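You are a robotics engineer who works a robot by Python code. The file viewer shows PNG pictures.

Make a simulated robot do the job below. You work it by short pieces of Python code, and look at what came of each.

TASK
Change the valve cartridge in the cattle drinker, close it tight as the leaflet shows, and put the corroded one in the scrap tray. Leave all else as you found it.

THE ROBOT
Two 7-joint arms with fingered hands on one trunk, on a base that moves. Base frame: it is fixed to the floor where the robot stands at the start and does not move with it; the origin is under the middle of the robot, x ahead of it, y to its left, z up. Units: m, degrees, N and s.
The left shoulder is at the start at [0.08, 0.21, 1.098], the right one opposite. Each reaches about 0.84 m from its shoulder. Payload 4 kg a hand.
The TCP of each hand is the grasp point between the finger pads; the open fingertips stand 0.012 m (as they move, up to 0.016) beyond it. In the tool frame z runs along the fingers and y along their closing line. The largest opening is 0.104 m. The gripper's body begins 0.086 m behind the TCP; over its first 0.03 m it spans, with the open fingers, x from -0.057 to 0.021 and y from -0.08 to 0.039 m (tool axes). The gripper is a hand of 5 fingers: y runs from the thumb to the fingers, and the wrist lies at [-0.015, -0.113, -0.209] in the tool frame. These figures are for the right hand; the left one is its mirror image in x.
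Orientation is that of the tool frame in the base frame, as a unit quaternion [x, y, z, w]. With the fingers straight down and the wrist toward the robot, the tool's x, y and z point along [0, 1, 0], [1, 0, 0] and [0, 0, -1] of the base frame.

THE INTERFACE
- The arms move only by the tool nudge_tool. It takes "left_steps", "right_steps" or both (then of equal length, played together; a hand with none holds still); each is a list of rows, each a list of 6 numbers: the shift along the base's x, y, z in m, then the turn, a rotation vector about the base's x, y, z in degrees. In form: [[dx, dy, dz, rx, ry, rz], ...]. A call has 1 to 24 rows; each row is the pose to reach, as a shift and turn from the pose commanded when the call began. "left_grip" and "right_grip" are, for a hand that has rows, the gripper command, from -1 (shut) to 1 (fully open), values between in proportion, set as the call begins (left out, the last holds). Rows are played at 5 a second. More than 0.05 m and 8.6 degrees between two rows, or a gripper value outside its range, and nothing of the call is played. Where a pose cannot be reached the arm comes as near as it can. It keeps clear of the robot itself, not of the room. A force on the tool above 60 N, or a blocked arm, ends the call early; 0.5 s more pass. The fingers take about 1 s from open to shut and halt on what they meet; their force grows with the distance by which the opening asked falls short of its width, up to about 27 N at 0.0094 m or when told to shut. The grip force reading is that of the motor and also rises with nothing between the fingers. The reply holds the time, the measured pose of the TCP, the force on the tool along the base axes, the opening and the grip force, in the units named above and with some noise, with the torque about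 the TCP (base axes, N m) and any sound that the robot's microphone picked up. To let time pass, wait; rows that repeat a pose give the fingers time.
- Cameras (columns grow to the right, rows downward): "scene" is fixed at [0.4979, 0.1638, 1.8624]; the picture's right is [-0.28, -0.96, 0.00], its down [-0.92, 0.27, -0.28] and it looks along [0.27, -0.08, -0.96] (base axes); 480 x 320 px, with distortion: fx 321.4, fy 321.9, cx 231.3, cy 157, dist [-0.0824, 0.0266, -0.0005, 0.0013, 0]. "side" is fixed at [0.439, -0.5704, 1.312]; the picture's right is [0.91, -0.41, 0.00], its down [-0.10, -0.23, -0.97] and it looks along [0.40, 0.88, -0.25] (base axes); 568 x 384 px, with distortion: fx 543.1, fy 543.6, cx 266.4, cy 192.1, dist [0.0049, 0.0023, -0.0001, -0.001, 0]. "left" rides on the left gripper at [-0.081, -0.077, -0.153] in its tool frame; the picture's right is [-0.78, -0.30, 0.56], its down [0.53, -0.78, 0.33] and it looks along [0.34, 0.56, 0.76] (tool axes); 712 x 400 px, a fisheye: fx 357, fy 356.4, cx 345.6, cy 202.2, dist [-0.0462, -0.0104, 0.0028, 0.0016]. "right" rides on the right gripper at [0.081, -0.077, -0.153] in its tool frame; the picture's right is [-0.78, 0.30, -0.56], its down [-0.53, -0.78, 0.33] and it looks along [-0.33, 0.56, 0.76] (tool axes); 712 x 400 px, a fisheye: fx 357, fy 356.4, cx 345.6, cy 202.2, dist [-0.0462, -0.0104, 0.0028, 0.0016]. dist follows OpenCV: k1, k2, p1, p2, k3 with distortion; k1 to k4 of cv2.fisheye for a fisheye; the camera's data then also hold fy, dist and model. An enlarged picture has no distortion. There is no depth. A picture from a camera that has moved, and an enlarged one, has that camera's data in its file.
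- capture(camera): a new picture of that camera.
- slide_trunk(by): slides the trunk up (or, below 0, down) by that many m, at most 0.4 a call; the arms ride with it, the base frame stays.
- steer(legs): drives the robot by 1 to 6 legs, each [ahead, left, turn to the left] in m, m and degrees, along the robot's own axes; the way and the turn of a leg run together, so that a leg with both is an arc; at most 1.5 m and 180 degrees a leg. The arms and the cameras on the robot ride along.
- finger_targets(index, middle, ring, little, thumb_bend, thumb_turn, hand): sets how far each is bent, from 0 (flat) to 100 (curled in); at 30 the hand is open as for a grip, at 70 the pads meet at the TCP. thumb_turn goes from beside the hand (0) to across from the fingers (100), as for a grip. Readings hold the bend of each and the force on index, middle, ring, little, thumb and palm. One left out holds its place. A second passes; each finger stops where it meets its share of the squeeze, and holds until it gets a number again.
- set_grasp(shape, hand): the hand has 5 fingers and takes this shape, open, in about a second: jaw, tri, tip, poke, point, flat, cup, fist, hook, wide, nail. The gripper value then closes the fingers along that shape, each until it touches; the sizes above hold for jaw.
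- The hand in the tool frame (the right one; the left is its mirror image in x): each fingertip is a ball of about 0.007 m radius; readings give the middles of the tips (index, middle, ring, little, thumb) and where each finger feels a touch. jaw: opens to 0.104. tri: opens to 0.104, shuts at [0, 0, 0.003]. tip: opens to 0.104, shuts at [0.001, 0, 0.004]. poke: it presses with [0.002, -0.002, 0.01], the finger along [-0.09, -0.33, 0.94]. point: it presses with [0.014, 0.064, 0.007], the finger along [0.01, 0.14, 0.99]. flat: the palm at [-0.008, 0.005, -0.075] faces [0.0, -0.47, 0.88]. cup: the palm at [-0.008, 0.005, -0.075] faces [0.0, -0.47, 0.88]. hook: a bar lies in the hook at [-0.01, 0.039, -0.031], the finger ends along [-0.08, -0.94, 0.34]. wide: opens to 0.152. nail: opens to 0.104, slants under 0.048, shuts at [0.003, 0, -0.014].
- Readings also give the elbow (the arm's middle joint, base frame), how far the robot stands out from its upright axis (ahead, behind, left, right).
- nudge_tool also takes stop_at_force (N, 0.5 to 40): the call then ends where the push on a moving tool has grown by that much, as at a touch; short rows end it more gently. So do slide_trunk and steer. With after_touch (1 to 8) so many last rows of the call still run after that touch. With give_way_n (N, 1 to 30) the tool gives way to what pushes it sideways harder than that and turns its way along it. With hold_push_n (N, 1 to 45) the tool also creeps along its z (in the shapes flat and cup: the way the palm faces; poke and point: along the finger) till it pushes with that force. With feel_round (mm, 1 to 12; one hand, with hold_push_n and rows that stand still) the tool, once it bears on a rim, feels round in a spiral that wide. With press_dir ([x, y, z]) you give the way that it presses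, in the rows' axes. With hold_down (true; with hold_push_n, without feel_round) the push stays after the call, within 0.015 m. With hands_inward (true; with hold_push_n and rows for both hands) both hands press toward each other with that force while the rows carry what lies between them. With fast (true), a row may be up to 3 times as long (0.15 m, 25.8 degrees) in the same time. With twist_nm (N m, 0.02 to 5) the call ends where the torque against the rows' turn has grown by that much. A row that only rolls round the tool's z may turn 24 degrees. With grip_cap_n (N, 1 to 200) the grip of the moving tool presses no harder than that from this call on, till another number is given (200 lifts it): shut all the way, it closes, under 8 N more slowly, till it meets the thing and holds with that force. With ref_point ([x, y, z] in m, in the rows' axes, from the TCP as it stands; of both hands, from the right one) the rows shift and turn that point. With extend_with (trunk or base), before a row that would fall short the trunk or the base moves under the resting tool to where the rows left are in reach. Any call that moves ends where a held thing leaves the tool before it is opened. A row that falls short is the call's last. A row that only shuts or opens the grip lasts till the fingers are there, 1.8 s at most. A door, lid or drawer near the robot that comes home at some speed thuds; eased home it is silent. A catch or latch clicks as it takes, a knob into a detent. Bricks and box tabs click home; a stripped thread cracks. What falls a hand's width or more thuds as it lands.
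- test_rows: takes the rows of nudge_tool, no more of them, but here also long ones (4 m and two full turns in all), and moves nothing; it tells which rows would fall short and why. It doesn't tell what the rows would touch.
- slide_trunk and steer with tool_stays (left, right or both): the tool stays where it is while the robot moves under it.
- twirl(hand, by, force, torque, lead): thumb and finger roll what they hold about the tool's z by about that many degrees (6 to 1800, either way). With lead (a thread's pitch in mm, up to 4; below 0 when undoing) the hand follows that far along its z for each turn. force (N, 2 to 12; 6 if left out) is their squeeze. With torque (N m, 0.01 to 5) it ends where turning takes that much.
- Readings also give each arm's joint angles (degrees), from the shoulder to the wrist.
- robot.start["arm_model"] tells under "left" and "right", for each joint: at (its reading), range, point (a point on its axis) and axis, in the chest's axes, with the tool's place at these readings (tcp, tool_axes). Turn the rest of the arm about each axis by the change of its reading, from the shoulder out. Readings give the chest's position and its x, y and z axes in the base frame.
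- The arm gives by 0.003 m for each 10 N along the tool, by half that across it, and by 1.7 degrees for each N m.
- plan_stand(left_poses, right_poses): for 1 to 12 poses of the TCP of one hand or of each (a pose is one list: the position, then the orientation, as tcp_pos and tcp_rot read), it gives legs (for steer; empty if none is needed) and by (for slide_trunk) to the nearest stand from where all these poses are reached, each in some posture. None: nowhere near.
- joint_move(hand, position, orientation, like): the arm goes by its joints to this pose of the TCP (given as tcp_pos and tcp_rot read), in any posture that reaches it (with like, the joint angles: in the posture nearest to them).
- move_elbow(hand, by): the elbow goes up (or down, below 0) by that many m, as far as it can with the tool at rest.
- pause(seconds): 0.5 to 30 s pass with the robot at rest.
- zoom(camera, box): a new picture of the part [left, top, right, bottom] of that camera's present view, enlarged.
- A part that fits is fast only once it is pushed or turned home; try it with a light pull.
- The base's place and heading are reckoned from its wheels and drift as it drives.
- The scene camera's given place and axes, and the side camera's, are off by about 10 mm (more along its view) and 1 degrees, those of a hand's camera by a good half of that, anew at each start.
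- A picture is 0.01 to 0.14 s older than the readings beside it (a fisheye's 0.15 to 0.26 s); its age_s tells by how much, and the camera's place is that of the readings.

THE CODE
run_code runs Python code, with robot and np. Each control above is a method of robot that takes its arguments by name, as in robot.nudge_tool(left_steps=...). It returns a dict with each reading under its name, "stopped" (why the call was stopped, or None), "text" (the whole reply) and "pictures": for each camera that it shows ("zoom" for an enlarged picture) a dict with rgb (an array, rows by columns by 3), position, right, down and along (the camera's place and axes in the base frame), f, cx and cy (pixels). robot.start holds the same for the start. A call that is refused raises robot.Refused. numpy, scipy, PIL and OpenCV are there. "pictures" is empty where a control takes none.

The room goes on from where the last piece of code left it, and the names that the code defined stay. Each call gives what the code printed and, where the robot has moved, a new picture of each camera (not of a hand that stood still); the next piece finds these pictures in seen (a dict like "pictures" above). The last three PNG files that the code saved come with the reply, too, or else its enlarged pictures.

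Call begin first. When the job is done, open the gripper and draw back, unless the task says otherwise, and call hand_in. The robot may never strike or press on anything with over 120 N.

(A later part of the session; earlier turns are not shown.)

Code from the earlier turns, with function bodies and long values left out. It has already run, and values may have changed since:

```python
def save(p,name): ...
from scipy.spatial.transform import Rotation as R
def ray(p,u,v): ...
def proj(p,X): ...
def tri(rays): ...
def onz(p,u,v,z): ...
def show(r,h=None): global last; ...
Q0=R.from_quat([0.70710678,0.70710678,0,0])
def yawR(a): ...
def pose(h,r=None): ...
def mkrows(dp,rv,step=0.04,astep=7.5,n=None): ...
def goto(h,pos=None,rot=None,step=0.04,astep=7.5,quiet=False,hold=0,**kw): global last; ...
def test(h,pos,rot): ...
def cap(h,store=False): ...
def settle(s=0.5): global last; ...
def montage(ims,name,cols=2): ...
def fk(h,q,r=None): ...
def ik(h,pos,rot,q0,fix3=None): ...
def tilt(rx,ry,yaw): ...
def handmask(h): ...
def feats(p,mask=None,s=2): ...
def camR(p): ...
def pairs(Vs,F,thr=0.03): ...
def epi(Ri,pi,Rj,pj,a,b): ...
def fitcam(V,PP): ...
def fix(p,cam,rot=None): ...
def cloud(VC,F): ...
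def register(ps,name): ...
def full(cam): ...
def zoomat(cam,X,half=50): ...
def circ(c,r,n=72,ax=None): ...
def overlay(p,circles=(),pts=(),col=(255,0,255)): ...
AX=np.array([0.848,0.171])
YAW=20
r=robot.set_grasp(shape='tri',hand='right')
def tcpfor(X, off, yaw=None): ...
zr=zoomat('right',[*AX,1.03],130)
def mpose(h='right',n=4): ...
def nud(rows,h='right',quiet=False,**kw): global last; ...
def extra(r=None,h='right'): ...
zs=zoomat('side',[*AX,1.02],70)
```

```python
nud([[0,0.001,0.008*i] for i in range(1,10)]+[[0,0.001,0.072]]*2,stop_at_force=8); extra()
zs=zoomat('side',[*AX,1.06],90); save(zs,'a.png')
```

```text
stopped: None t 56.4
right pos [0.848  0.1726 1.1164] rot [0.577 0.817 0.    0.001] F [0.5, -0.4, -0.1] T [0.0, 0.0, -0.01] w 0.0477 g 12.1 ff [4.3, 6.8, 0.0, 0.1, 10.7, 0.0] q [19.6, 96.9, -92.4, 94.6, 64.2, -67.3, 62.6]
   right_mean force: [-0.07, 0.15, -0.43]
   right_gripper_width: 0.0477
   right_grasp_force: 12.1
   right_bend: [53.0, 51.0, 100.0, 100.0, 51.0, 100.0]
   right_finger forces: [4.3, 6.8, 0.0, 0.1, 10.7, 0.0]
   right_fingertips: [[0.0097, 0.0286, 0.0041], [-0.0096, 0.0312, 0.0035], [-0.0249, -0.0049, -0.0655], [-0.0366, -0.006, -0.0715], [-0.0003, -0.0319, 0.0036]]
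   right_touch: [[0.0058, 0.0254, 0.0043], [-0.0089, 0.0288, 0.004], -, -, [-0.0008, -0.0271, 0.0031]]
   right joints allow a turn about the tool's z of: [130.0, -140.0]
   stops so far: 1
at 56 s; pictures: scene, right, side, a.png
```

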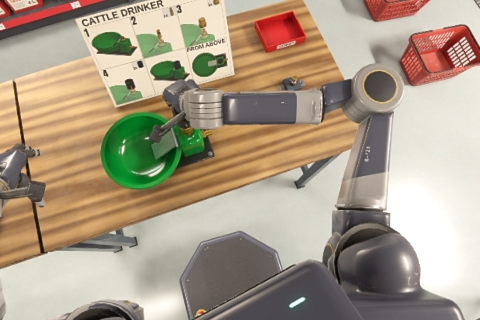

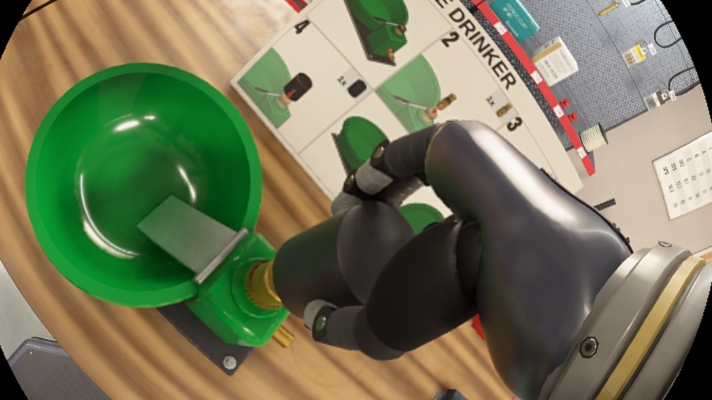

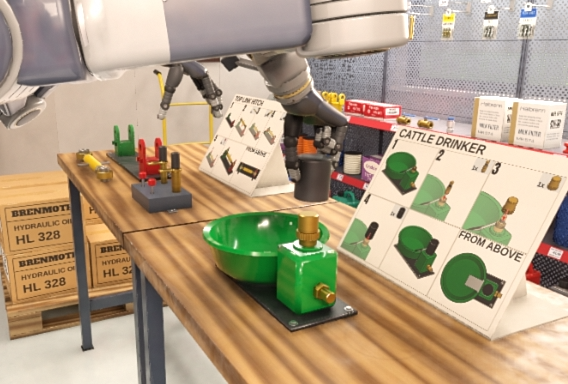

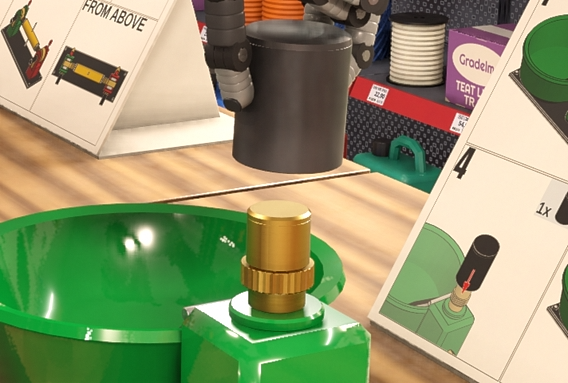

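```python
COV=np.array([0.80,-0.05])
goto('right',[*COV,1.116],yawR(YAW),step=0.03)
goto('right',[*COV,0.955],yawR(YAW),step=0.025)
nud([[0,0,-0.004*i] for i in range(1,13)],stop_at_force=2.5); extra(); mpose(n=2)
zs=zoomat('side',[*COV,0.92],90); save(zs,'a.png')
```

```text
stopped: None t 59.0
right pos [ 0.7999 -0.0514  1.1181] rot [ 0.573  0.819  0.    -0.003] F [-0.9, -0.2, -0.5] T [-0.03, 0.0, 0.0] w 0.0477 g 11.9 ff [4.3, 6.8, 0.0, 0.1, 10.6, 0.0] q [66.9, 94.7, -89.8, 114.2, 75.2, -55.9, 33.4]
stopped: None t 60.7
right pos [ 0.8009 -0.0483  0.9534] rot [ 0.574  0.819  0.001 -0.001] F [0.3, -0.2, -0.4] T [0.02, -0.01, -0.05] w 0.0474 g 12.1 ff [4.1, 6.8, 0.0, 0.0, 10.6, 0.1] q [65.5, 73.8, -111.7, 106.5, 44.0, -43.3, 39.7]
stopped: stopped in row 10 (right hand): the force on the tool changed by as much as was asked; the commanded pose now lies on the row's line, as far along as the tool got t 63.2
right pos [ 0.8018 -0.0503  0.9205] rot [0.573 0.819 0.001 0.001] F [0.9, 0.0, 1.2] T [0.02, -0.04, -0.02] w 0.0478 g 12.9 ff [4.3, 6.7, 0.0, 0.0, 10.4, 0.1] q [65.9, 69.0, -114.3, 102.7, 39.3, -40.8, 39.1]
   right_gripper_width: 0.0478
   right_grasp_force: 12.9
   right_bend: [53.0, 51.0, 100.0, 100.0, 50.0, 100.0]
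   right_finger forces: [4.3, 6.7, 0.0, 0.0, 10.4, 0.1]
   right_fingertips: [[0.0097, 0.0286, 0.0041], [-0.0088, 0.0322, 0.0032], [-0.0249, -0.0049, -0.0655], [-0.0366, -0.006, -0.0715], [0.0003, -0.0322, 0.0019]]
   right_touch: [[0.0068, 0.025, 0.0035], [-0.009, 0.0282, 0.0026], -, -, [-0.0013, -0.0263, 0.0032]]
   right joints allow a turn about the tool's z of: [150.0, -20.0]
   stops so far: 1
   stopped in row 10 (right hand): the force on the tool changed by as much as was asked; the commanded pose now lies on the row's line, as far along as the tool got
mean [ 0.8015 -0.0503  0.9205] sd [0.     0.0001 0.    ] rot err [ 0.   -0.16 20.04] F [0.18 0.3  0.84] T [ 0.    -0.02   0.005]
at 64 s; pictures: scene, right, side, a.png
```

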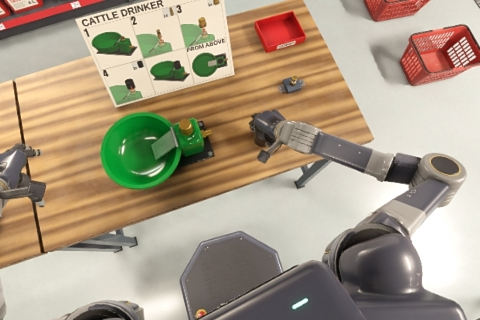

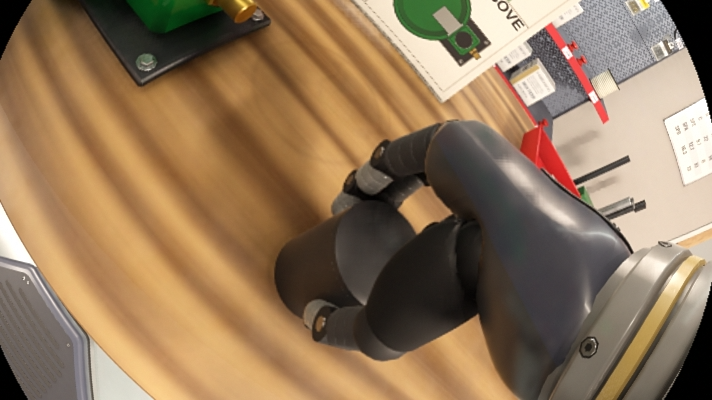

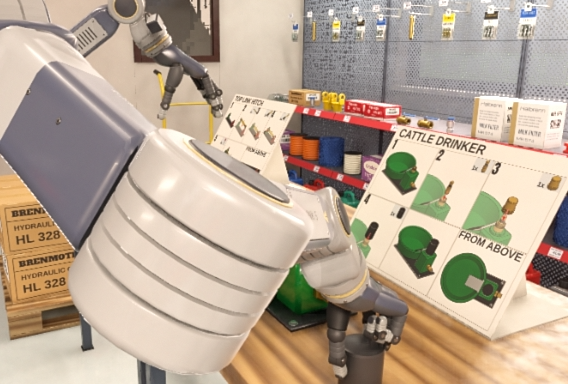

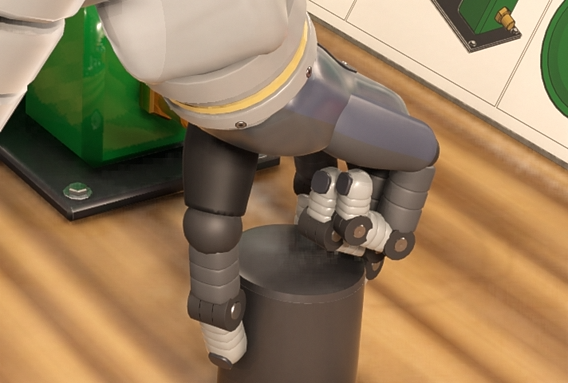

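```python
nud([[0,0,0]]*3,right_grip=0.9)
goto('right',[0.8015,-0.0503,1.00],yawR(YAW),step=0.015)
pc=zoomat('right',[*COV,0.92],100)
goto('right',[0.81,-0.03,1.11],yawR(YAW))
goto('right',[0.85,0.145,1.10],yawR(YAW)); settle()
zs=zoomat('side',[*AX,1.02],48); zr=zoomat('right',[*AX,1.02],60)
AX=np.array([0.8484,0.1718])
cs=[([*AX,1.043],0.016),([*AX,1.01],0.0185),([*AX,0.992],0.024)]
CAP0_side=zs
montage([overlay(zr,cs),overlay(pc,[([*COV,0.943],0.0275)]),overlay(zs,cs),zs],'a.png')
```

```text
stopped: None t 66.2
right pos [ 0.8014 -0.0504  0.9203] rot [0.573 0.819 0.001 0.001] F [-0.3, -0.2, -0.3] T [-0.01, -0.01, -0.02] w 0.0949 g 0.1 ff [0.0, 0.1, 0.0, 0.0, 0.0, 0.0] q [65.8, 69.0, -114.3, 102.7, 39.4, -40.8, 39.1]
stopped: None t 68.0
right pos [ 0.8004 -0.0492  1.    ] rot [0.573 0.819 0.001 0.001] F [-0.1, 0.9, -0.1] T [-0.01, -0.03, 0.0] w 0.0949 g 0.1 ff [0.0, 0.1, 0.0, 0.0, 0.0, 0.1] q [65.7, 80.1, -105.8, 110.8, 52.3, -47.5, 38.5]
stopped: None t 69.2
right pos [ 0.812  -0.0295  1.1108] rot [0.573 0.819 0.001 0.001] F [-0.8, 0.4, 0.4] T [0.0, -0.02, 0.0] w 0.0949 g 0.0 ff [0.0, 0.0, 0.1, 0.1, 0.0, 0.1] q [61.1, 92.3, -91.0, 112.3, 69.9, -57.1, 37.9]
stopped: None t 70.7
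right pos [0.8512 0.146  1.0997] rot [ 0.573  0.819 -0.003 -0.002] F [-0.6, 0.0, 0.3] T [0.0, 0.0, 0.0] w 0.0949 g 0.1 ff [0.0, 0.0, 0.1, 0.1, 0.1, 0.1] q [24.4, 91.0, -93.0, 96.3, 59.6, -65.8, 59.5]
at 71 s; pictures: scene, right, side, a.png
```

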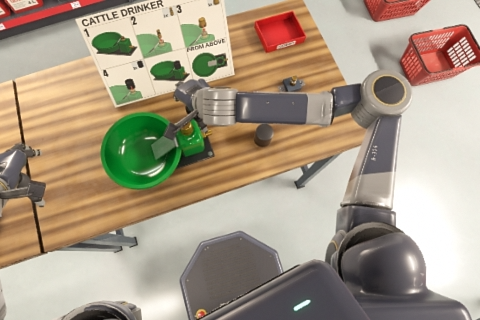

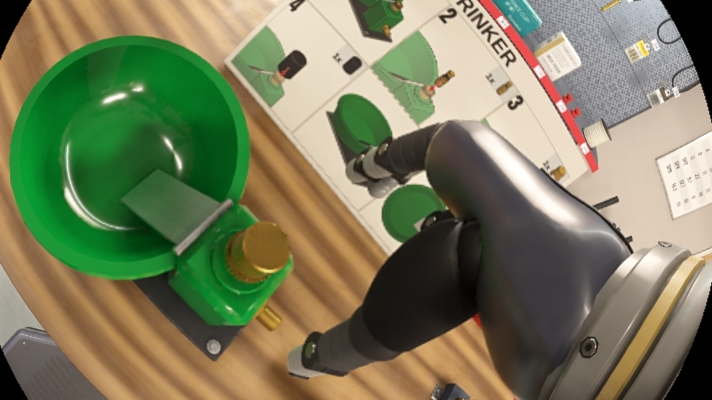

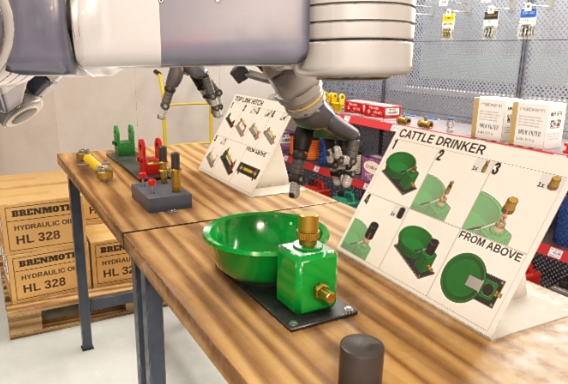

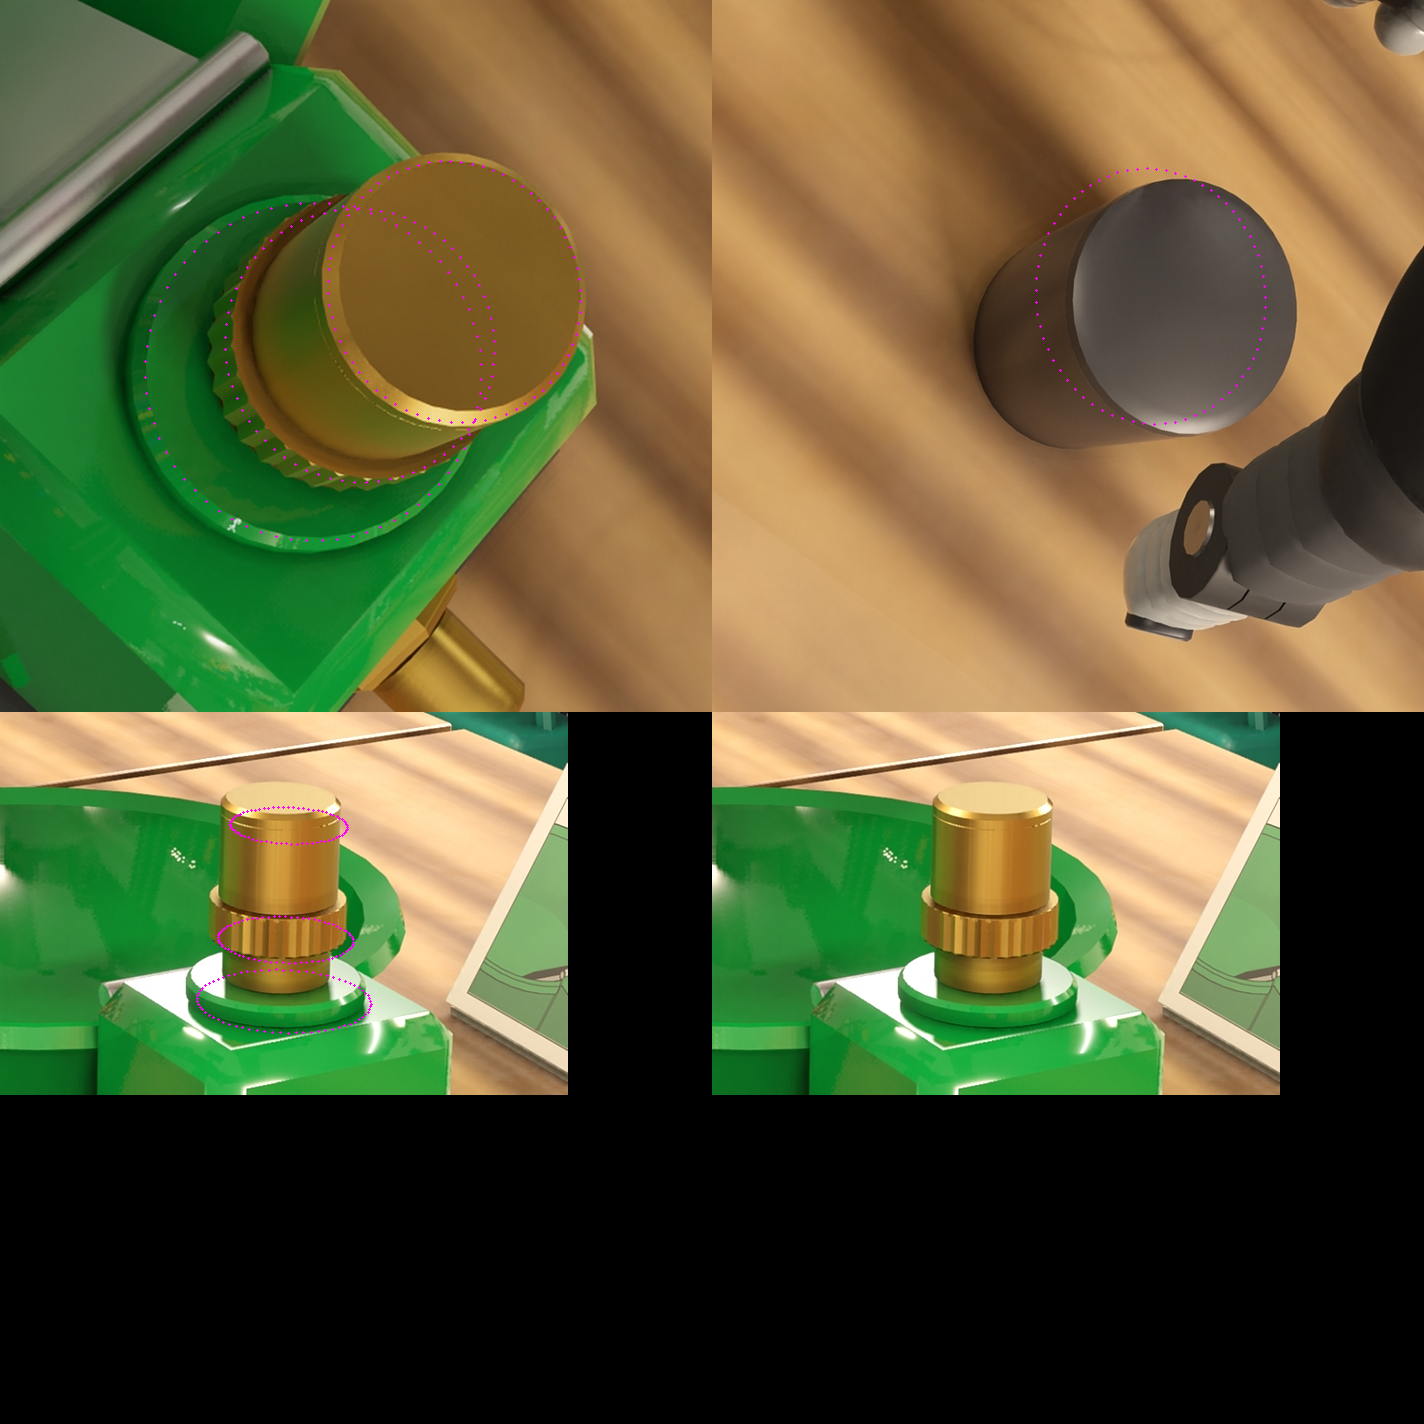

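```python
goto('right',[*AX,1.08],yawR(-20),right_grip=0.25)
goto('right',[*AX,1.033],yawR(-20),step=0.008,stop_at_force=4); settle()
goto('right',[*AX,1.033],yawR(-20)); settle()
print(robot.test_rows(right_steps=[[0,0,0,0,0,10*i] for i in range(1,17)])['text'])
nud([[0,0,0]]*4,right_grip=-1,grip_cap_n=25); extra(); mpose(n=2)
zs=zoomat('side',[*AX,1.02],48); zr=zoomat('right',[*AX,1.02],100)
def tips(h='right'):
    p,r=pose(h); return p+r.apply(np.array(last[h+'_fingertips']))
montage([overlay(zr,cs,tips()),overlay(zs,cs,tips())],'a.png')
```

```text
stopped: None t 73.0
right pos [0.8462 0.1693 1.081 ] rot [ 0.82   0.573  0.    -0.001] F [0.3, 0.4, 0.2] T [0.04, 0.02, -0.01] w 0.0663 g 0.0 ff [0.0, 0.0, 0.0, 0.0, 0.0, 0.1] q [5.8, 89.0, -94.9, 87.0, 53.0, -92.7, 102.2]
stopped: None t 76.0
right pos [0.8502 0.1702 1.0324] rot [ 0.819  0.573  0.001 -0.001] F [0.1, 1.0, 0.7] T [0.01, -0.02, -0.01] w 0.0663 g 0.1 ff [0.0, 0.1, 0.0, 0.0, 0.1, 0.0] q [4.9, 84.8, -99.5, 84.5, 49.3, -88.2, 104.4]
stopped: None t 77.2
right pos [0.847  0.1725 1.032 ] rot [ 0.819  0.574 -0.004  0.002] F [-0.7, -0.1, -0.4] T [0.01, 0.04, 0.0] w 0.0663 g 0.1 ff [0.1, 0.0, 0.0, 0.0, 0.0, 0.1] q [4.3, 84.8, -99.5, 84.3, 49.5, -88.8, 104.3]
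every row is in reach
right fingertips at the last pose, as now bent (base frame): [[0.811, 0.191, 1.028], [0.822, 0.205, 1.028], [0.868, 0.186, 1.088], [0.876, 0.194, 1.094], [0.878, 0.146, 1.029]]
stopped: None t 80.4
right pos [0.8474 0.1726 1.032 ] rot [ 0.82   0.573 -0.003  0.002] F [0.5, 0.2, 0.5] T [-0.03, -0.04, 0.01] w 0.0216 g 24.9 ff [12.9, 12.1, 0.1, 0.1, 24.3, 0.1] q [4.3, 84.8, -99.5, 84.3, 49.5, -88.9, 104.3]
   right_mean force: [0.26, -0.24, 0.05]
   right_gripper_width: 0.0216
   right_grasp_force: 24.9
   right_bend: [60.0, 61.0, 100.0, 100.0, 60.0, 100.0]
   right_finger forces: [12.9, 12.1, 0.1, 0.1, 24.3, 0.1]
   right_fingertips: [[0.0089, 0.0193, 0.0041], [-0.0093, 0.0184, 0.0042], [-0.0241, -0.0071, -0.0624], [-0.0358, -0.008, -0.0671], [0.0001, -0.0191, 0.0031]]
   right_touch: [[0.0084, 0.0151, 0.0039], [-0.0074, 0.0148, 0.004], -, -, [0.0005, -0.0153, 0.0029]]
   right joints allow a turn about the tool's z of: [100.0, -190.0]
   stops so far: 1
mean [0.8474 0.1726 1.032 ] sd [0. 0. 0.] rot err [ -0.41   0.08 -20.11] F [ 0.15 -0.46 -0.1 ] T [-0.005 -0.04  -0.02 ]
at 81 s; pictures: scene, right, side, a.png
```

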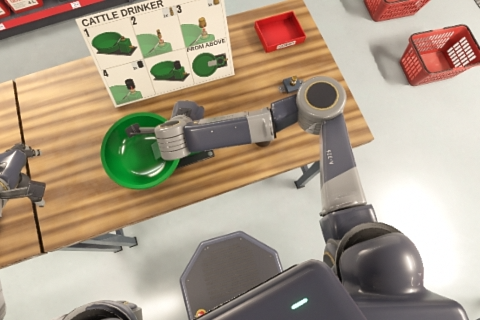

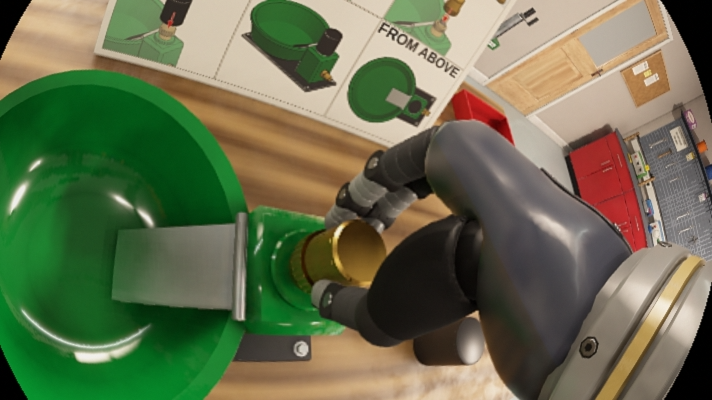

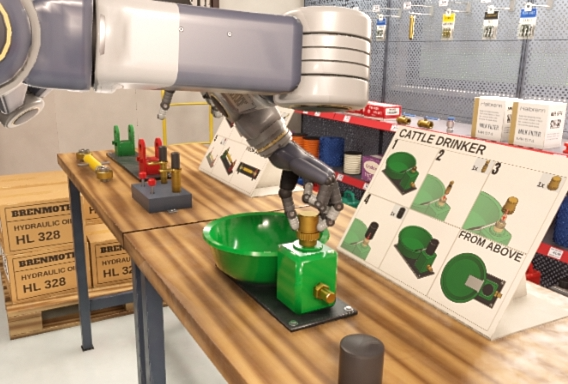

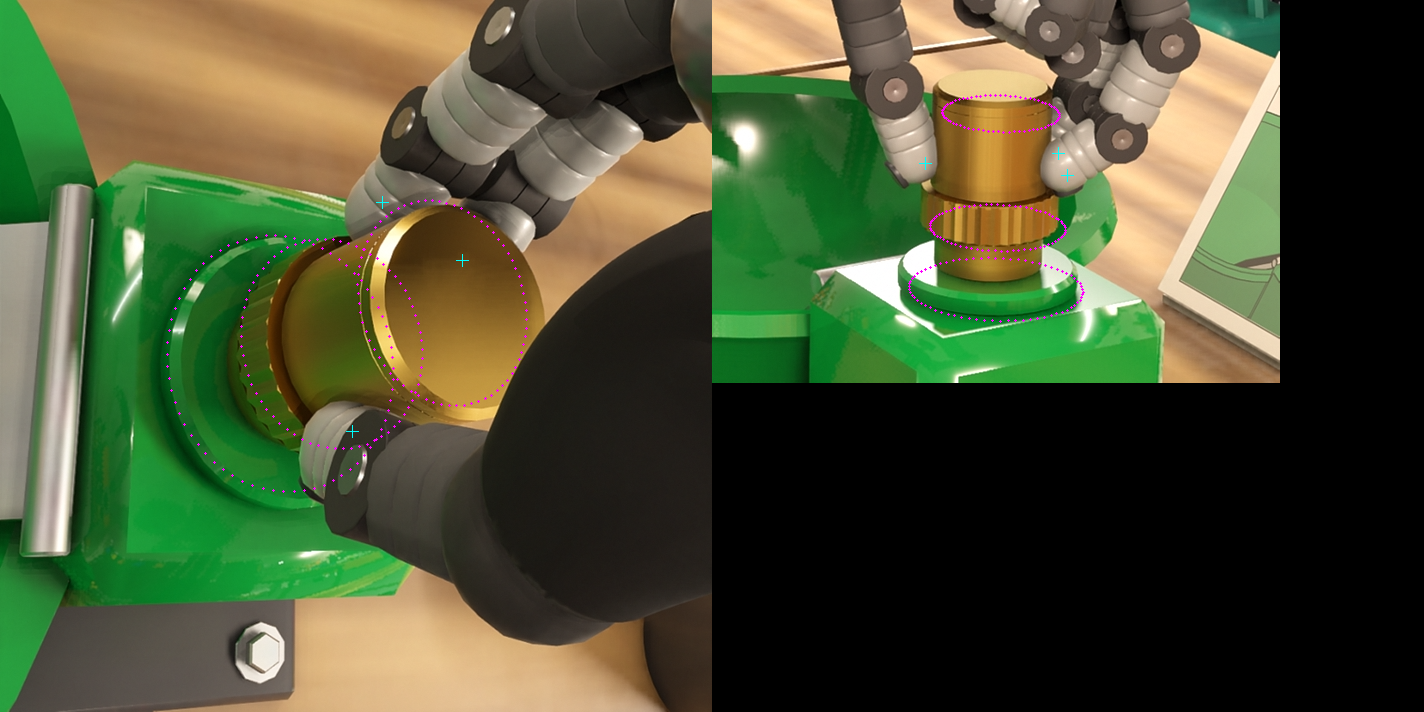

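```python
CAP_GRASP=pose('right')
def line(r=None,h='right'):
    r=r or last; p,q=pose(h,r)
    print(p,'yaw %.1f'%((q*Q0.inv()).as_euler('zyx',degrees=True)[0]),'F',r[h+'_ft_force'],'T',r[h+'_ft_torque'],'ff',r[h+'_finger forces'][:5],'w',r[h+'_gripper_width'],r.get('heard',''),r['stopped'] or '')
for k in range(6):
    r=nud([[0,0,0,0,0,2.5],[0,0,0,0,0,5]],quiet=True,twist_nm=1.0); line()
    if r['stopped']: break
extra()
zs=zoomat('side',[*AX,1.02],48); zr=zoomat('right',[*AX,1.02],100)
montage([zr,zs],'a.png')
```

```text
[0.8475 0.1708 1.0304] yaw -15.0 F [0.9, -1.0, 0.7] T [-0.01, 0.0, -0.03] ff [13.6, 11.5, 0.0, 0.0, 23.5] w 0.0215  
[0.8472 0.1706 1.0304] yaw -10.1 F [2.0, -3.9, -0.1] T [0.01, -0.03, -0.11] ff [12.2, 13.1, 0.1, 0.1, 22.3] w 0.0212  
[0.8473 0.1706 1.0306] yaw -5.3 F [1.5, -2.7, 0.4] T [-0.05, -0.03, -0.16] ff [11.8, 13.8, 0.1, 0.0, 22.3] w 0.0209  
[0.8474 0.1708 1.0306] yaw -0.2 F [2.2, -1.9, 0.1] T [0.0, -0.04, -0.1] ff [12.0, 14.3, 0.1, 0.0, 23.0] w 0.0211  
[0.8466 0.1713 1.0309] yaw 5.2 F [2.6, -1.1, -0.8] T [-0.03, -0.06, -0.1] ff [12.1, 15.0, 0.0, 0.0, 23.2] w 0.0205  
[0.8466 0.171  1.0311] yaw 9.9 F [1.9, 1.6, -2.2] T [0.02, -0.03, -0.07] ff [13.3, 14.0, 0.1, 0.0, 23.3] w 0.0204  
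   right_gripper_width: 0.0204
   right_grasp_force: 25.3
   right_bend: [61.0, 61.0, 100.0, 100.0, 60.0, 100.0]
   right_finger forces: [13.3, 14.0, 0.1, 0.0, 23.3, 0.0]
   right_fingertips: [[0.0102, 0.0176, 0.0037], [-0.0088, 0.0196, 0.0044], [-0.0247, -0.0041, -0.0656], [-0.0374, -0.0059, -0.0702], [-0.0005, -0.0191, 0.003]]
   right_touch: [[0.0077, 0.0142, 0.0037], [-0.0073, 0.0147, 0.0042], -, -, [0.0001, -0.015, 0.0024]]
   right joints allow a turn about the tool's z of: [130.0, -160.0]
   stops so far: 1
at 86 s; pictures: scene, right, side, a.png
```

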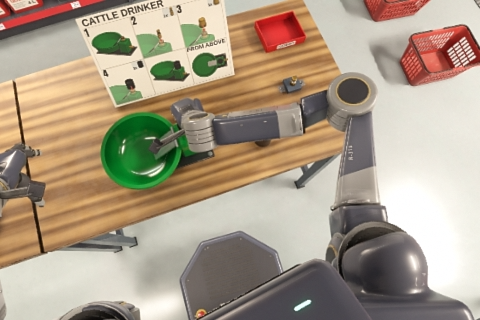

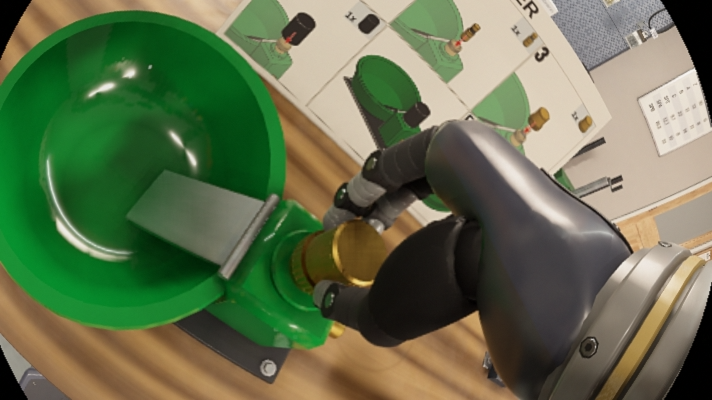

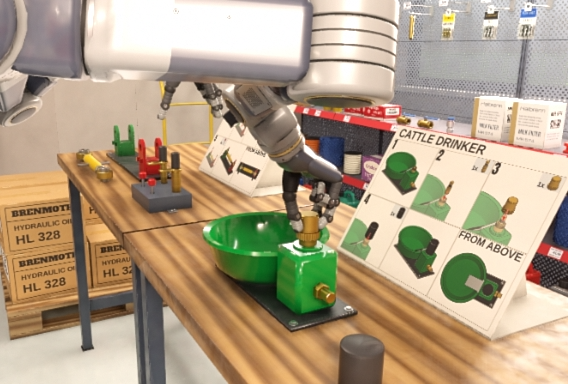

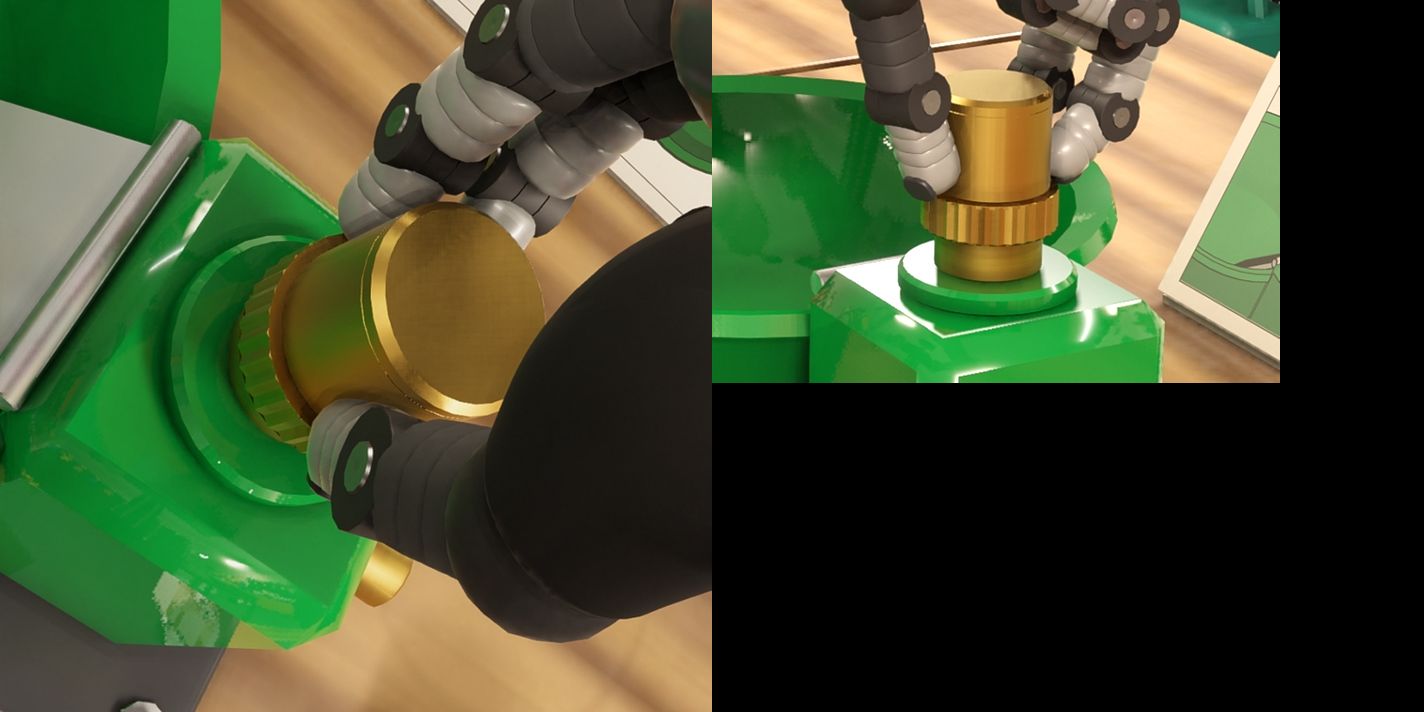

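```python
for k in range(5):
    r=nud([[0,0,0.00003*i,0,0,5.5*i] for i in range(1,5)],quiet=True,twist_nm=0.6); line()
    if r['stopped'] or np.linalg.norm(r['right_ft_force'])>12: break
extra()
zs=zoomat('side',[*AX,1.02],48); zr=zoomat('right',[*AX,1.02],100)
montage([zr,zs],'a.png')
```

```text
[0.8471 0.1722 1.0317] yaw 32.2 F [0.3, -1.0, -1.5] T [-0.02, 0.0, -0.07] ff [12.8, 12.8, 0.1, 0.1, 24.0] w 0.0204  
[0.8481 0.1721 1.032 ] yaw 54.3 F [0.0, -1.2, -2.2] T [-0.02, 0.01, 0.0] ff [16.5, 13.7, 0.0, 0.0, 24.9] w 0.0207  
[0.8476 0.1725 1.032 ] yaw 76.3 F [1.1, -1.4, 0.4] T [-0.02, -0.03, -0.05] ff [15.2, 15.5, 0.0, 0.0, 25.1] w 0.0204  
[0.8471 0.1715 1.0326] yaw 98.3 F [1.1, -2.0, 0.4] T [-0.08, -0.02, -0.01] ff [14.7, 14.9, 0.0, 0.0, 25.3] w 0.0201  
[0.8471 0.1714 1.0328] yaw 120.3 F [2.1, -1.1, -1.0] T [-0.02, -0.04, -0.04] ff [14.2, 13.8, 0.0, 0.0, 25.6] w 0.0201  
   right_gripper_width: 0.0201
   right_grasp_force: 25.0
   right_bend: [61.0, 62.0, 100.0, 100.0, 61.0, 100.0]
   right_finger forces: [14.2, 13.8, 0.0, 0.0, 25.6, 0.0]
   right_fingertips: [[0.0071, 0.0179, 0.0042], [-0.0079, 0.0179, 0.0041], [-0.0247, -0.0041, -0.0656], [-0.0374, -0.0059, -0.0702], [-0.0004, -0.0201, 0.003]]
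   right_touch: [[0.0062, 0.0135, 0.0041], [-0.0074, 0.0135, 0.0034], -, -, [0.0002, -0.0166, 0.0028]]
   right joints allow a turn about the tool's z of: [240.0, -50.0]
   stops so far: 1
at 92 s; pictures: scene, right, side, a.png
```

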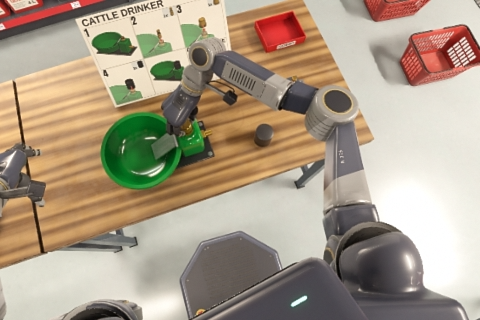

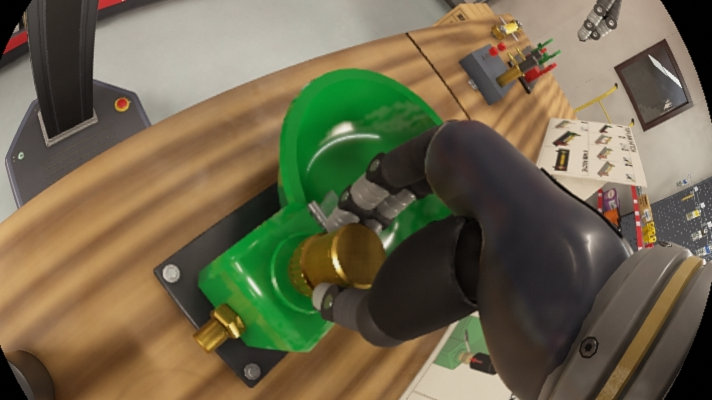

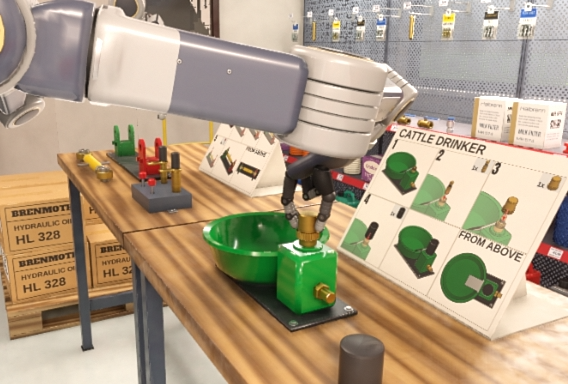

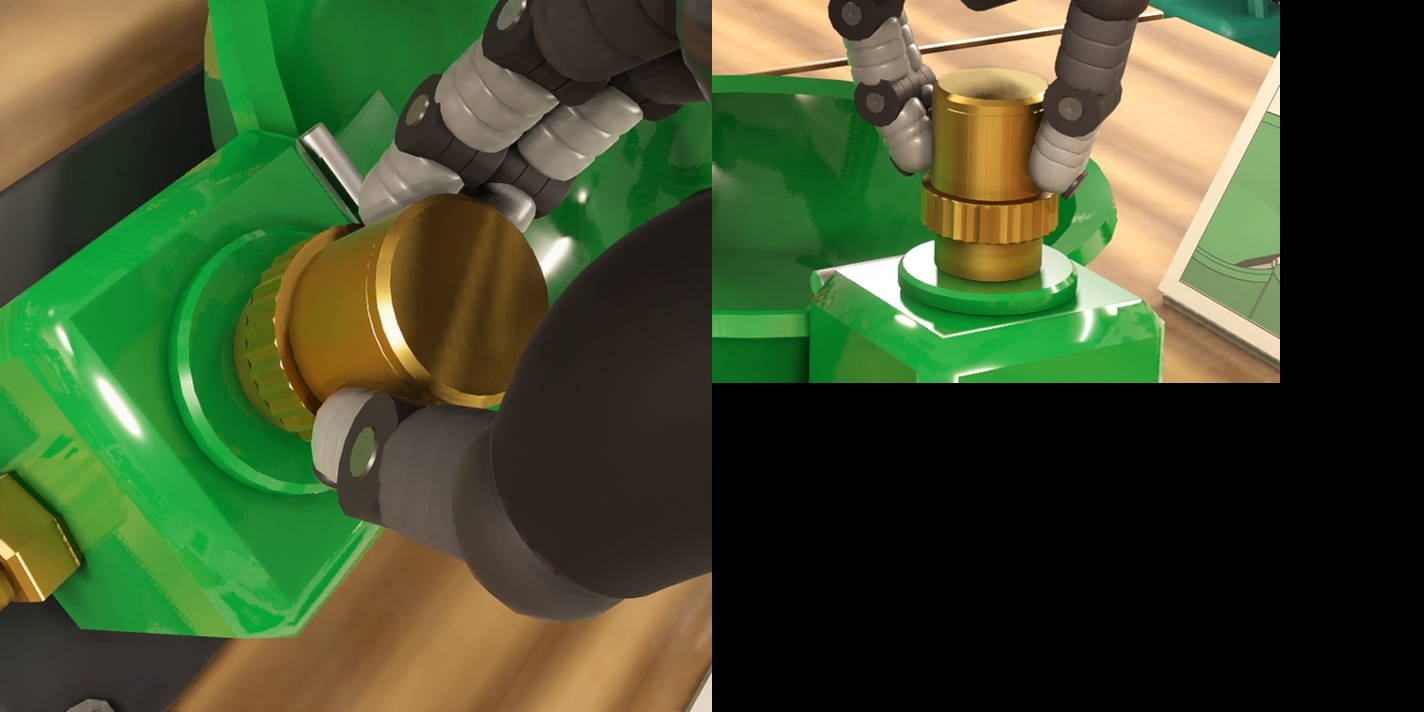

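```python
AX=np.array([0.8477,0.1716]); TOT=140.0; PITCH=0.0015
def yaw(): return (pose('right')[1]*Q0.inv()).as_euler('zyx',degrees=True)[0]
def turn(deg,dz=0,step=8,**kw):
    n=int(np.ceil(abs(deg)/step))
    return nud([[0,0,dz*i/n,0,0,deg*i/n] for i in range(1,n+1)],quiet=True,**kw)
def regrip(y0,z,force=18):
    nud([[0,0,0]]*2,quiet=True,right_grip=0.05)
    r=goto('right',[*AX,z],yawR(y0),astep=8.4,quiet=True)
    assert not r['stopped']
    r=goto('right',[*AX,z],yawR(y0),quiet=True)
    nud([[0,0,0]]*3,quiet=True,right_grip=-1,grip_cap_n=force); line()
def pulltest(d=0.002):
    r=nud([[0,0,d/2],[0,0,d],[0,0,d],[0,0,d],[0,0,d]],quiet=True); f=r['right_mean force']; print('pull',f,r['right_tcp_pos'],r.get('heard',''))
    return f[2]
def stroke():
    global TOT
    regrip(-20,1.033+TOT/360*PITCH)
    r=turn(70,70/360*PITCH,twist_nm=0.4); line(); assert not r['stopped']
    r=turn(70,70/360*PITCH,twist_nm=0.4); line(); assert not r['stopped']
    TOT+=140
    return pulltest()
ims=[]
for k in range(2):
    f=stroke(); ims.append(zoomat('side',[*AX,1.02],48))
    if f>-1.5: break
    nud([[0,0,-0.002]],quiet=True)
print(TOT); montage(ims,'a.png')
```

```text
[0.8483 0.1715 1.0341] yaw -19.8 F [3.1, 0.6, -0.1] T [0.02, -0.06, -0.01] ff [9.3, 8.6, 0.0, 0.0, 16.2] w 0.0225  
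[0.8492 0.1714 1.0356] yaw 50.1 F [4.5, 0.8, 0.1] T [0.02, -0.05, -0.05] ff [9.9, 9.9, 0.1, 0.0, 15.9] w 0.0223  
[0.8485 0.1722 1.0351] yaw 120.3 F [1.7, 1.3, 0.3] T [0.05, -0.01, -0.05] ff [8.9, 9.8, 0.1, 0.0, 16.4] w 0.0223  
pull [0.57, 2.46, -3.99] [0.8485, 0.1722, 1.0356] 
[0.8489 0.1706 1.0364] yaw -20.0 F [0.2, 1.0, -0.2] T [-0.01, -0.02, -0.03] ff [5.5, 4.1, 0.0, 0.0, 9.3] w 0.026  
[0.8485 0.1708 1.0361] yaw 50.0 F [1.2, 2.7, 1.6] T [0.05, 0.0, -0.03] ff [10.2, 8.5, 0.0, 0.0, 16.4] w 0.0229  
[0.8484 0.1713 1.037 ] yaw 120.3 F [-3.8, 1.4, 0.3] T [0.02, 0.0, -0.02] ff [10.6, 8.6, 0.1, 0.1, 16.1] w 0.0239  
pull [-2.65, -0.15, -1.36] [0.8483, 0.1714, 1.0373] 
420.0
at 121 s; pictures: scene, right, side, a.png
```

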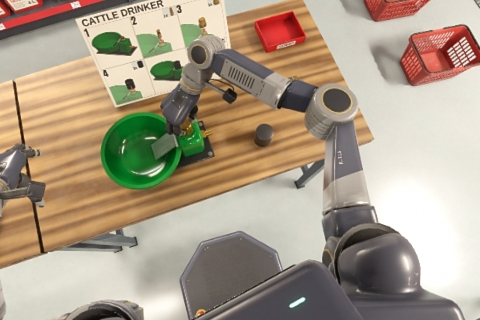

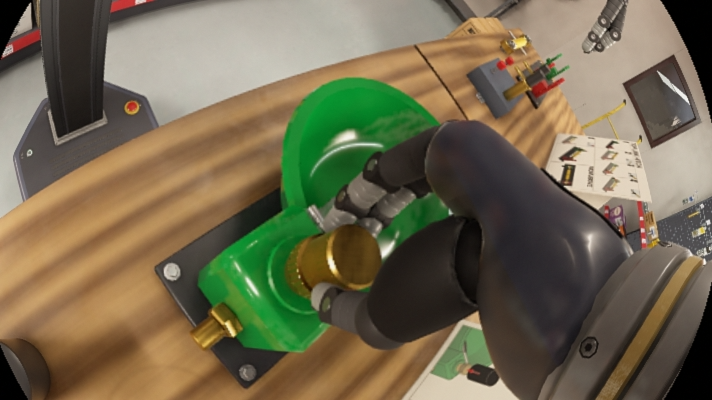

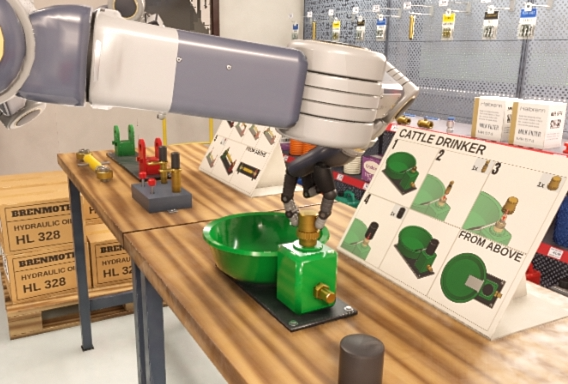

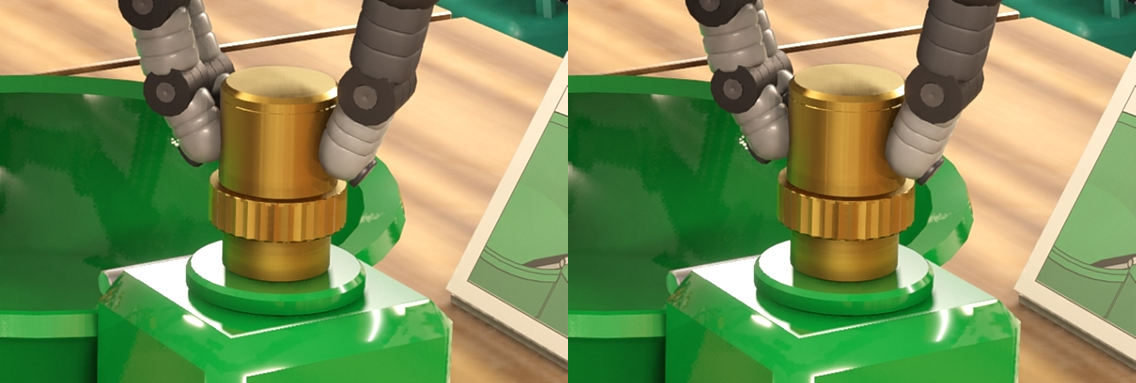

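```python
def regrip(y0,z,force=18):
    nud([[0,0,0]]*2,quiet=True,right_grip=0.05)
    r=goto('right',[*AX,z],yawR(y0),astep=8.4,quiet=True)
    assert not r['stopped']
    r=goto('right',[*AX,z],yawR(y0),quiet=True)
    nud([[0,0,0]]*6,quiet=True,right_grip=-1,grip_cap_n=force); line()
f=pulltest(0.0015)
ims=[zoomat('side',[*AX,1.02],48)]
if f<-2.5:
    nud([[0,0,-0.0035]],quiet=True)
    for k in range(3):
        f=stroke()
        d=0.002
        if f>-2.5: f=pulltest(0.0015); d+=0.0015
        ims.append(zoomat('side',[*AX,1.02],48))
        if f>-2.5: break
        nud([[0,0,-d]],quiet=True)
print(TOT); montage(ims,'a.png')
```

```text
pull [-3.71, 0.55, -6.03] [0.8483, 0.1716, 1.0372] 
[0.8485 0.1722 1.0345] yaw -19.8 F [-1.6, 1.5, -0.6] T [0.04, 0.06, 0.01] ff [6.2, 7.8, 0.0, 0.0, 16.3] w 0.0248  
[0.8484 0.1721 1.0354] yaw 50.1 F [-6.0, 0.5, 0.0] T [0.0, 0.03, -0.04] ff [7.1, 8.6, 0.0, 0.1, 18.4] w 0.0235  
[0.8477 0.1708 1.0364] yaw 120.4 F [-5.5, -0.8, 0.4] T [0.04, 0.03, -0.02] ff [9.2, 10.1, 0.1, 0.0, 15.1] w 0.0228  
pull [-6.03, -1.53, -1.35] [0.8477, 0.1708, 1.0365] 
pull [-5.64, -0.55, -4.84] [0.849, 0.172, 1.0363] 
[0.8478 0.1711 1.0338] yaw -20.1 F [-0.8, 0.1, -0.4] T [0.0, -0.02, -0.02] ff [8.1, 8.1, 0.0, 0.0, 16.2] w 0.0245  
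[0.8479 0.1714 1.0344] yaw 50.0 F [0.8, 3.1, -0.8] T [0.03, -0.04, -0.03] ff [9.2, 9.2, 0.0, 0.1, 15.2] w 0.0246  
[0.8494 0.1719 1.0346] yaw 120.0 F [1.0, 3.0, 0.0] T [0.03, 0.02, -0.03] ff [8.4, 10.4, 0.0, 0.1, 15.6] w 0.0242  
pull [0.89, 3.26, -3.75] [0.8495, 0.1721, 1.035] 
[0.848  0.1707 1.0363] yaw -20.0 F [0.8, 0.7, -0.4] T [-0.03, -0.04, -0.03] ff [8.7, 8.6, 0.0, 0.1, 16.5] w 0.0227  
[0.8478 0.1713 1.0365] yaw 50.1 F [0.1, 2.1, 1.6] T [0.05, -0.03, -0.04] ff [9.0, 9.2, 0.0, 0.0, 16.4] w 0.0223  
[0.8477 0.1723 1.0369] yaw 120.1 F [0.2, 1.7, -0.2] T [0.02, -0.01, -0.03] ff [8.7, 9.7, 0.0, 0.1, 16.6] w 0.0224  
pull [-2.64, 1.48, -2.62] [0.8474, 0.1721, 1.0372] 
840.0
at 170 s; pictures: scene, side, a.png
```

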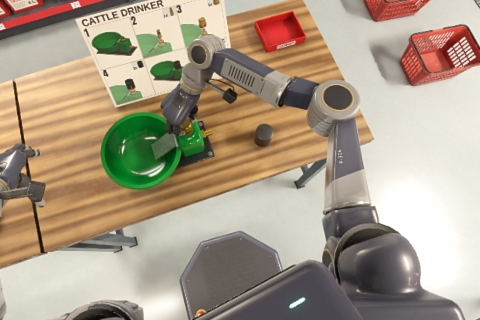

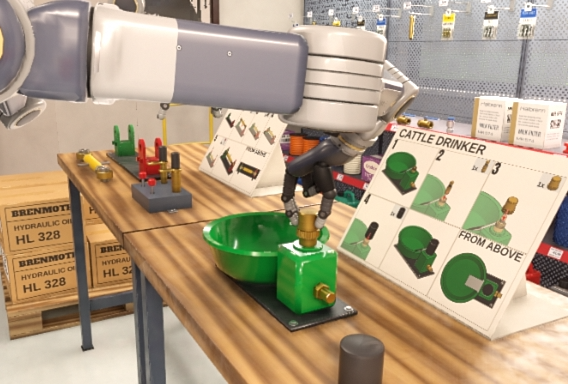

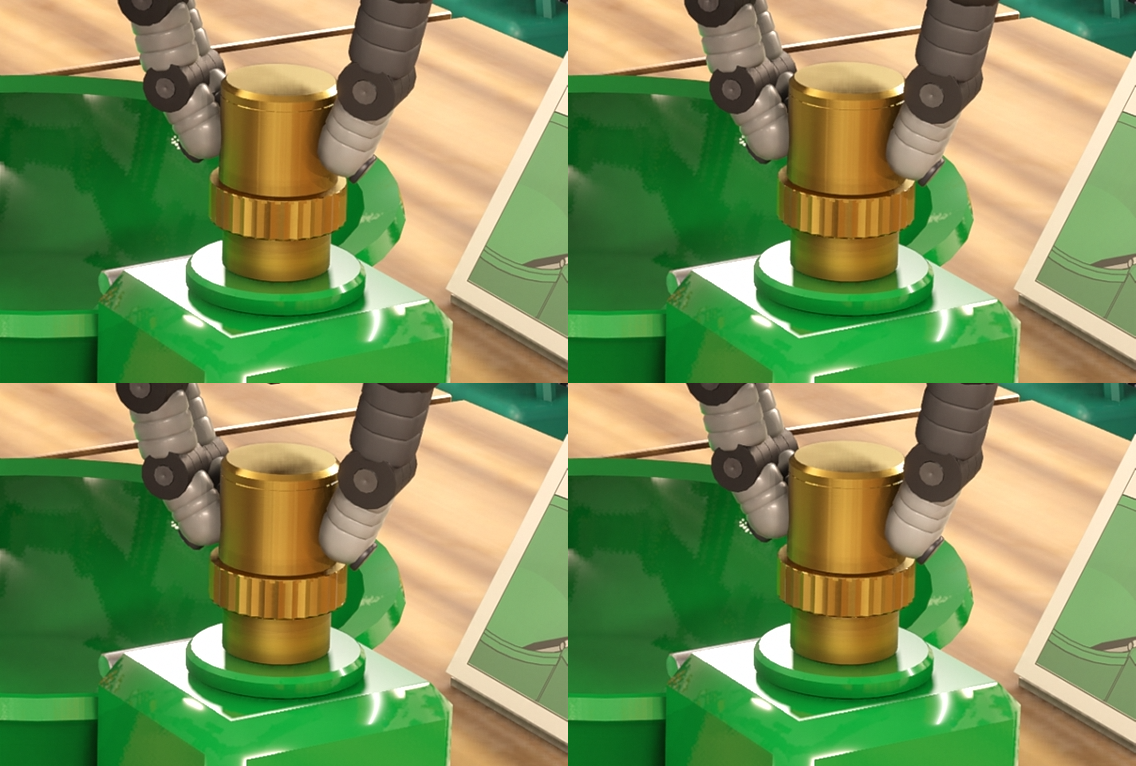

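```python
ims=[]
for k in range(4):
    f=stroke()
    d=0.002
    if f>-2.5: f=pulltest(0.0015); d+=0.0015
    ims.append(zoomat('side',[*AX,1.02],48))
    if f>-2.5: break
    nud([[0,0,-d]],quiet=True)
print(TOT); montage(ims,'a.png')
```

```text
[0.8481 0.1721 1.0371] yaw -20.0 F [2.6, -0.1, -0.1] T [0.0, -0.05, 0.04] ff [9.4, 7.5, 0.0, 0.0, 15.5] w 0.0238  
[0.8478 0.1719 1.0376] yaw 50.2 F [0.3, 0.4, -0.1] T [0.04, -0.01, -0.03] ff [6.7, 5.4, 0.0, 0.0, 11.3] w 0.0249  
[0.8464 0.1717 1.0389] yaw 120.1 F [-1.5, -1.7, -1.8] T [-0.02, 0.02, -0.03] ff [9.7, 7.4, 0.0, 0.0, 15.8] w 0.0234  
pull [-2.63, -1.32, -3.35] [0.8462, 0.1716, 1.0391] 
[0.8487 0.1711 1.0371] yaw -20.0 F [2.1, -0.3, 0.5] T [0.01, -0.03, -0.06] ff [7.6, 5.3, 0.0, 0.0, 10.7] w 0.0255  
[0.8496 0.171  1.0381] yaw 49.9 F [0.4, -0.8, -0.5] T [0.03, -0.03, -0.02] ff [7.7, 5.4, 0.0, 0.1, 11.8] w 0.024  
[0.8492 0.1714 1.0385] yaw 119.8 F [1.6, 0.7, 0.5] T [-0.01, -0.03, -0.05] ff [7.4, 5.9, 0.1, 0.1, 12.8] w 0.0237  
pull [0.25, 0.06, -2.56] [0.8486, 0.1717, 1.0392] 
[0.8474 0.1728 1.036 ] yaw -20.0 F [2.1, 0.3, 0.4] T [0.02, -0.06, 0.01] ff [10.0, 9.2, 0.0, 0.0, 16.3] w 0.023  
[0.8488 0.1722 1.0365] yaw 50.3 F [0.1, 1.9, 0.8] T [0.08, -0.04, -0.04] ff [9.5, 9.4, 0.0, 0.1, 17.1] w 0.023  
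[0.8474 0.1716 1.037 ] yaw 120.5 F [-2.0, 0.1, -0.9] T [-0.02, 0.01, 0.02] ff [9.7, 8.6, 0.0, 0.1, 16.0] w 0.023  
pull [-1.85, 2.38, -4.29] [0.8475, 0.1715, 1.0374] 
[0.8472 0.1702 1.0389] yaw -20.0 F [1.2, -1.7, -0.3] T [-0.03, -0.07, -0.02] ff [7.1, 8.3, 0.0, 0.1, 13.0] w 0.0265  
[0.8486 0.1692 1.0396] yaw 49.8 F [2.6, -1.5, 0.0] T [-0.02, -0.04, -0.05] ff [7.0, 10.3, 0.0, 0.1, 14.6] w 0.0261  
[0.849  0.1711 1.0405] yaw 119.9 F [3.2, -0.8, 0.9] T [-0.06, -0.02, -0.04] ff [6.5, 9.2, 0.0, 0.1, 17.1] w 0.0258  
pull [3.68, -1.33, -1.42] [0.8489, 0.1713, 1.041] 
pull [3.31, -0.83, -3.58] [0.8484, 0.1717, 1.0412] 
1400.0
at 232 s; pictures: scene, side, a.png
```

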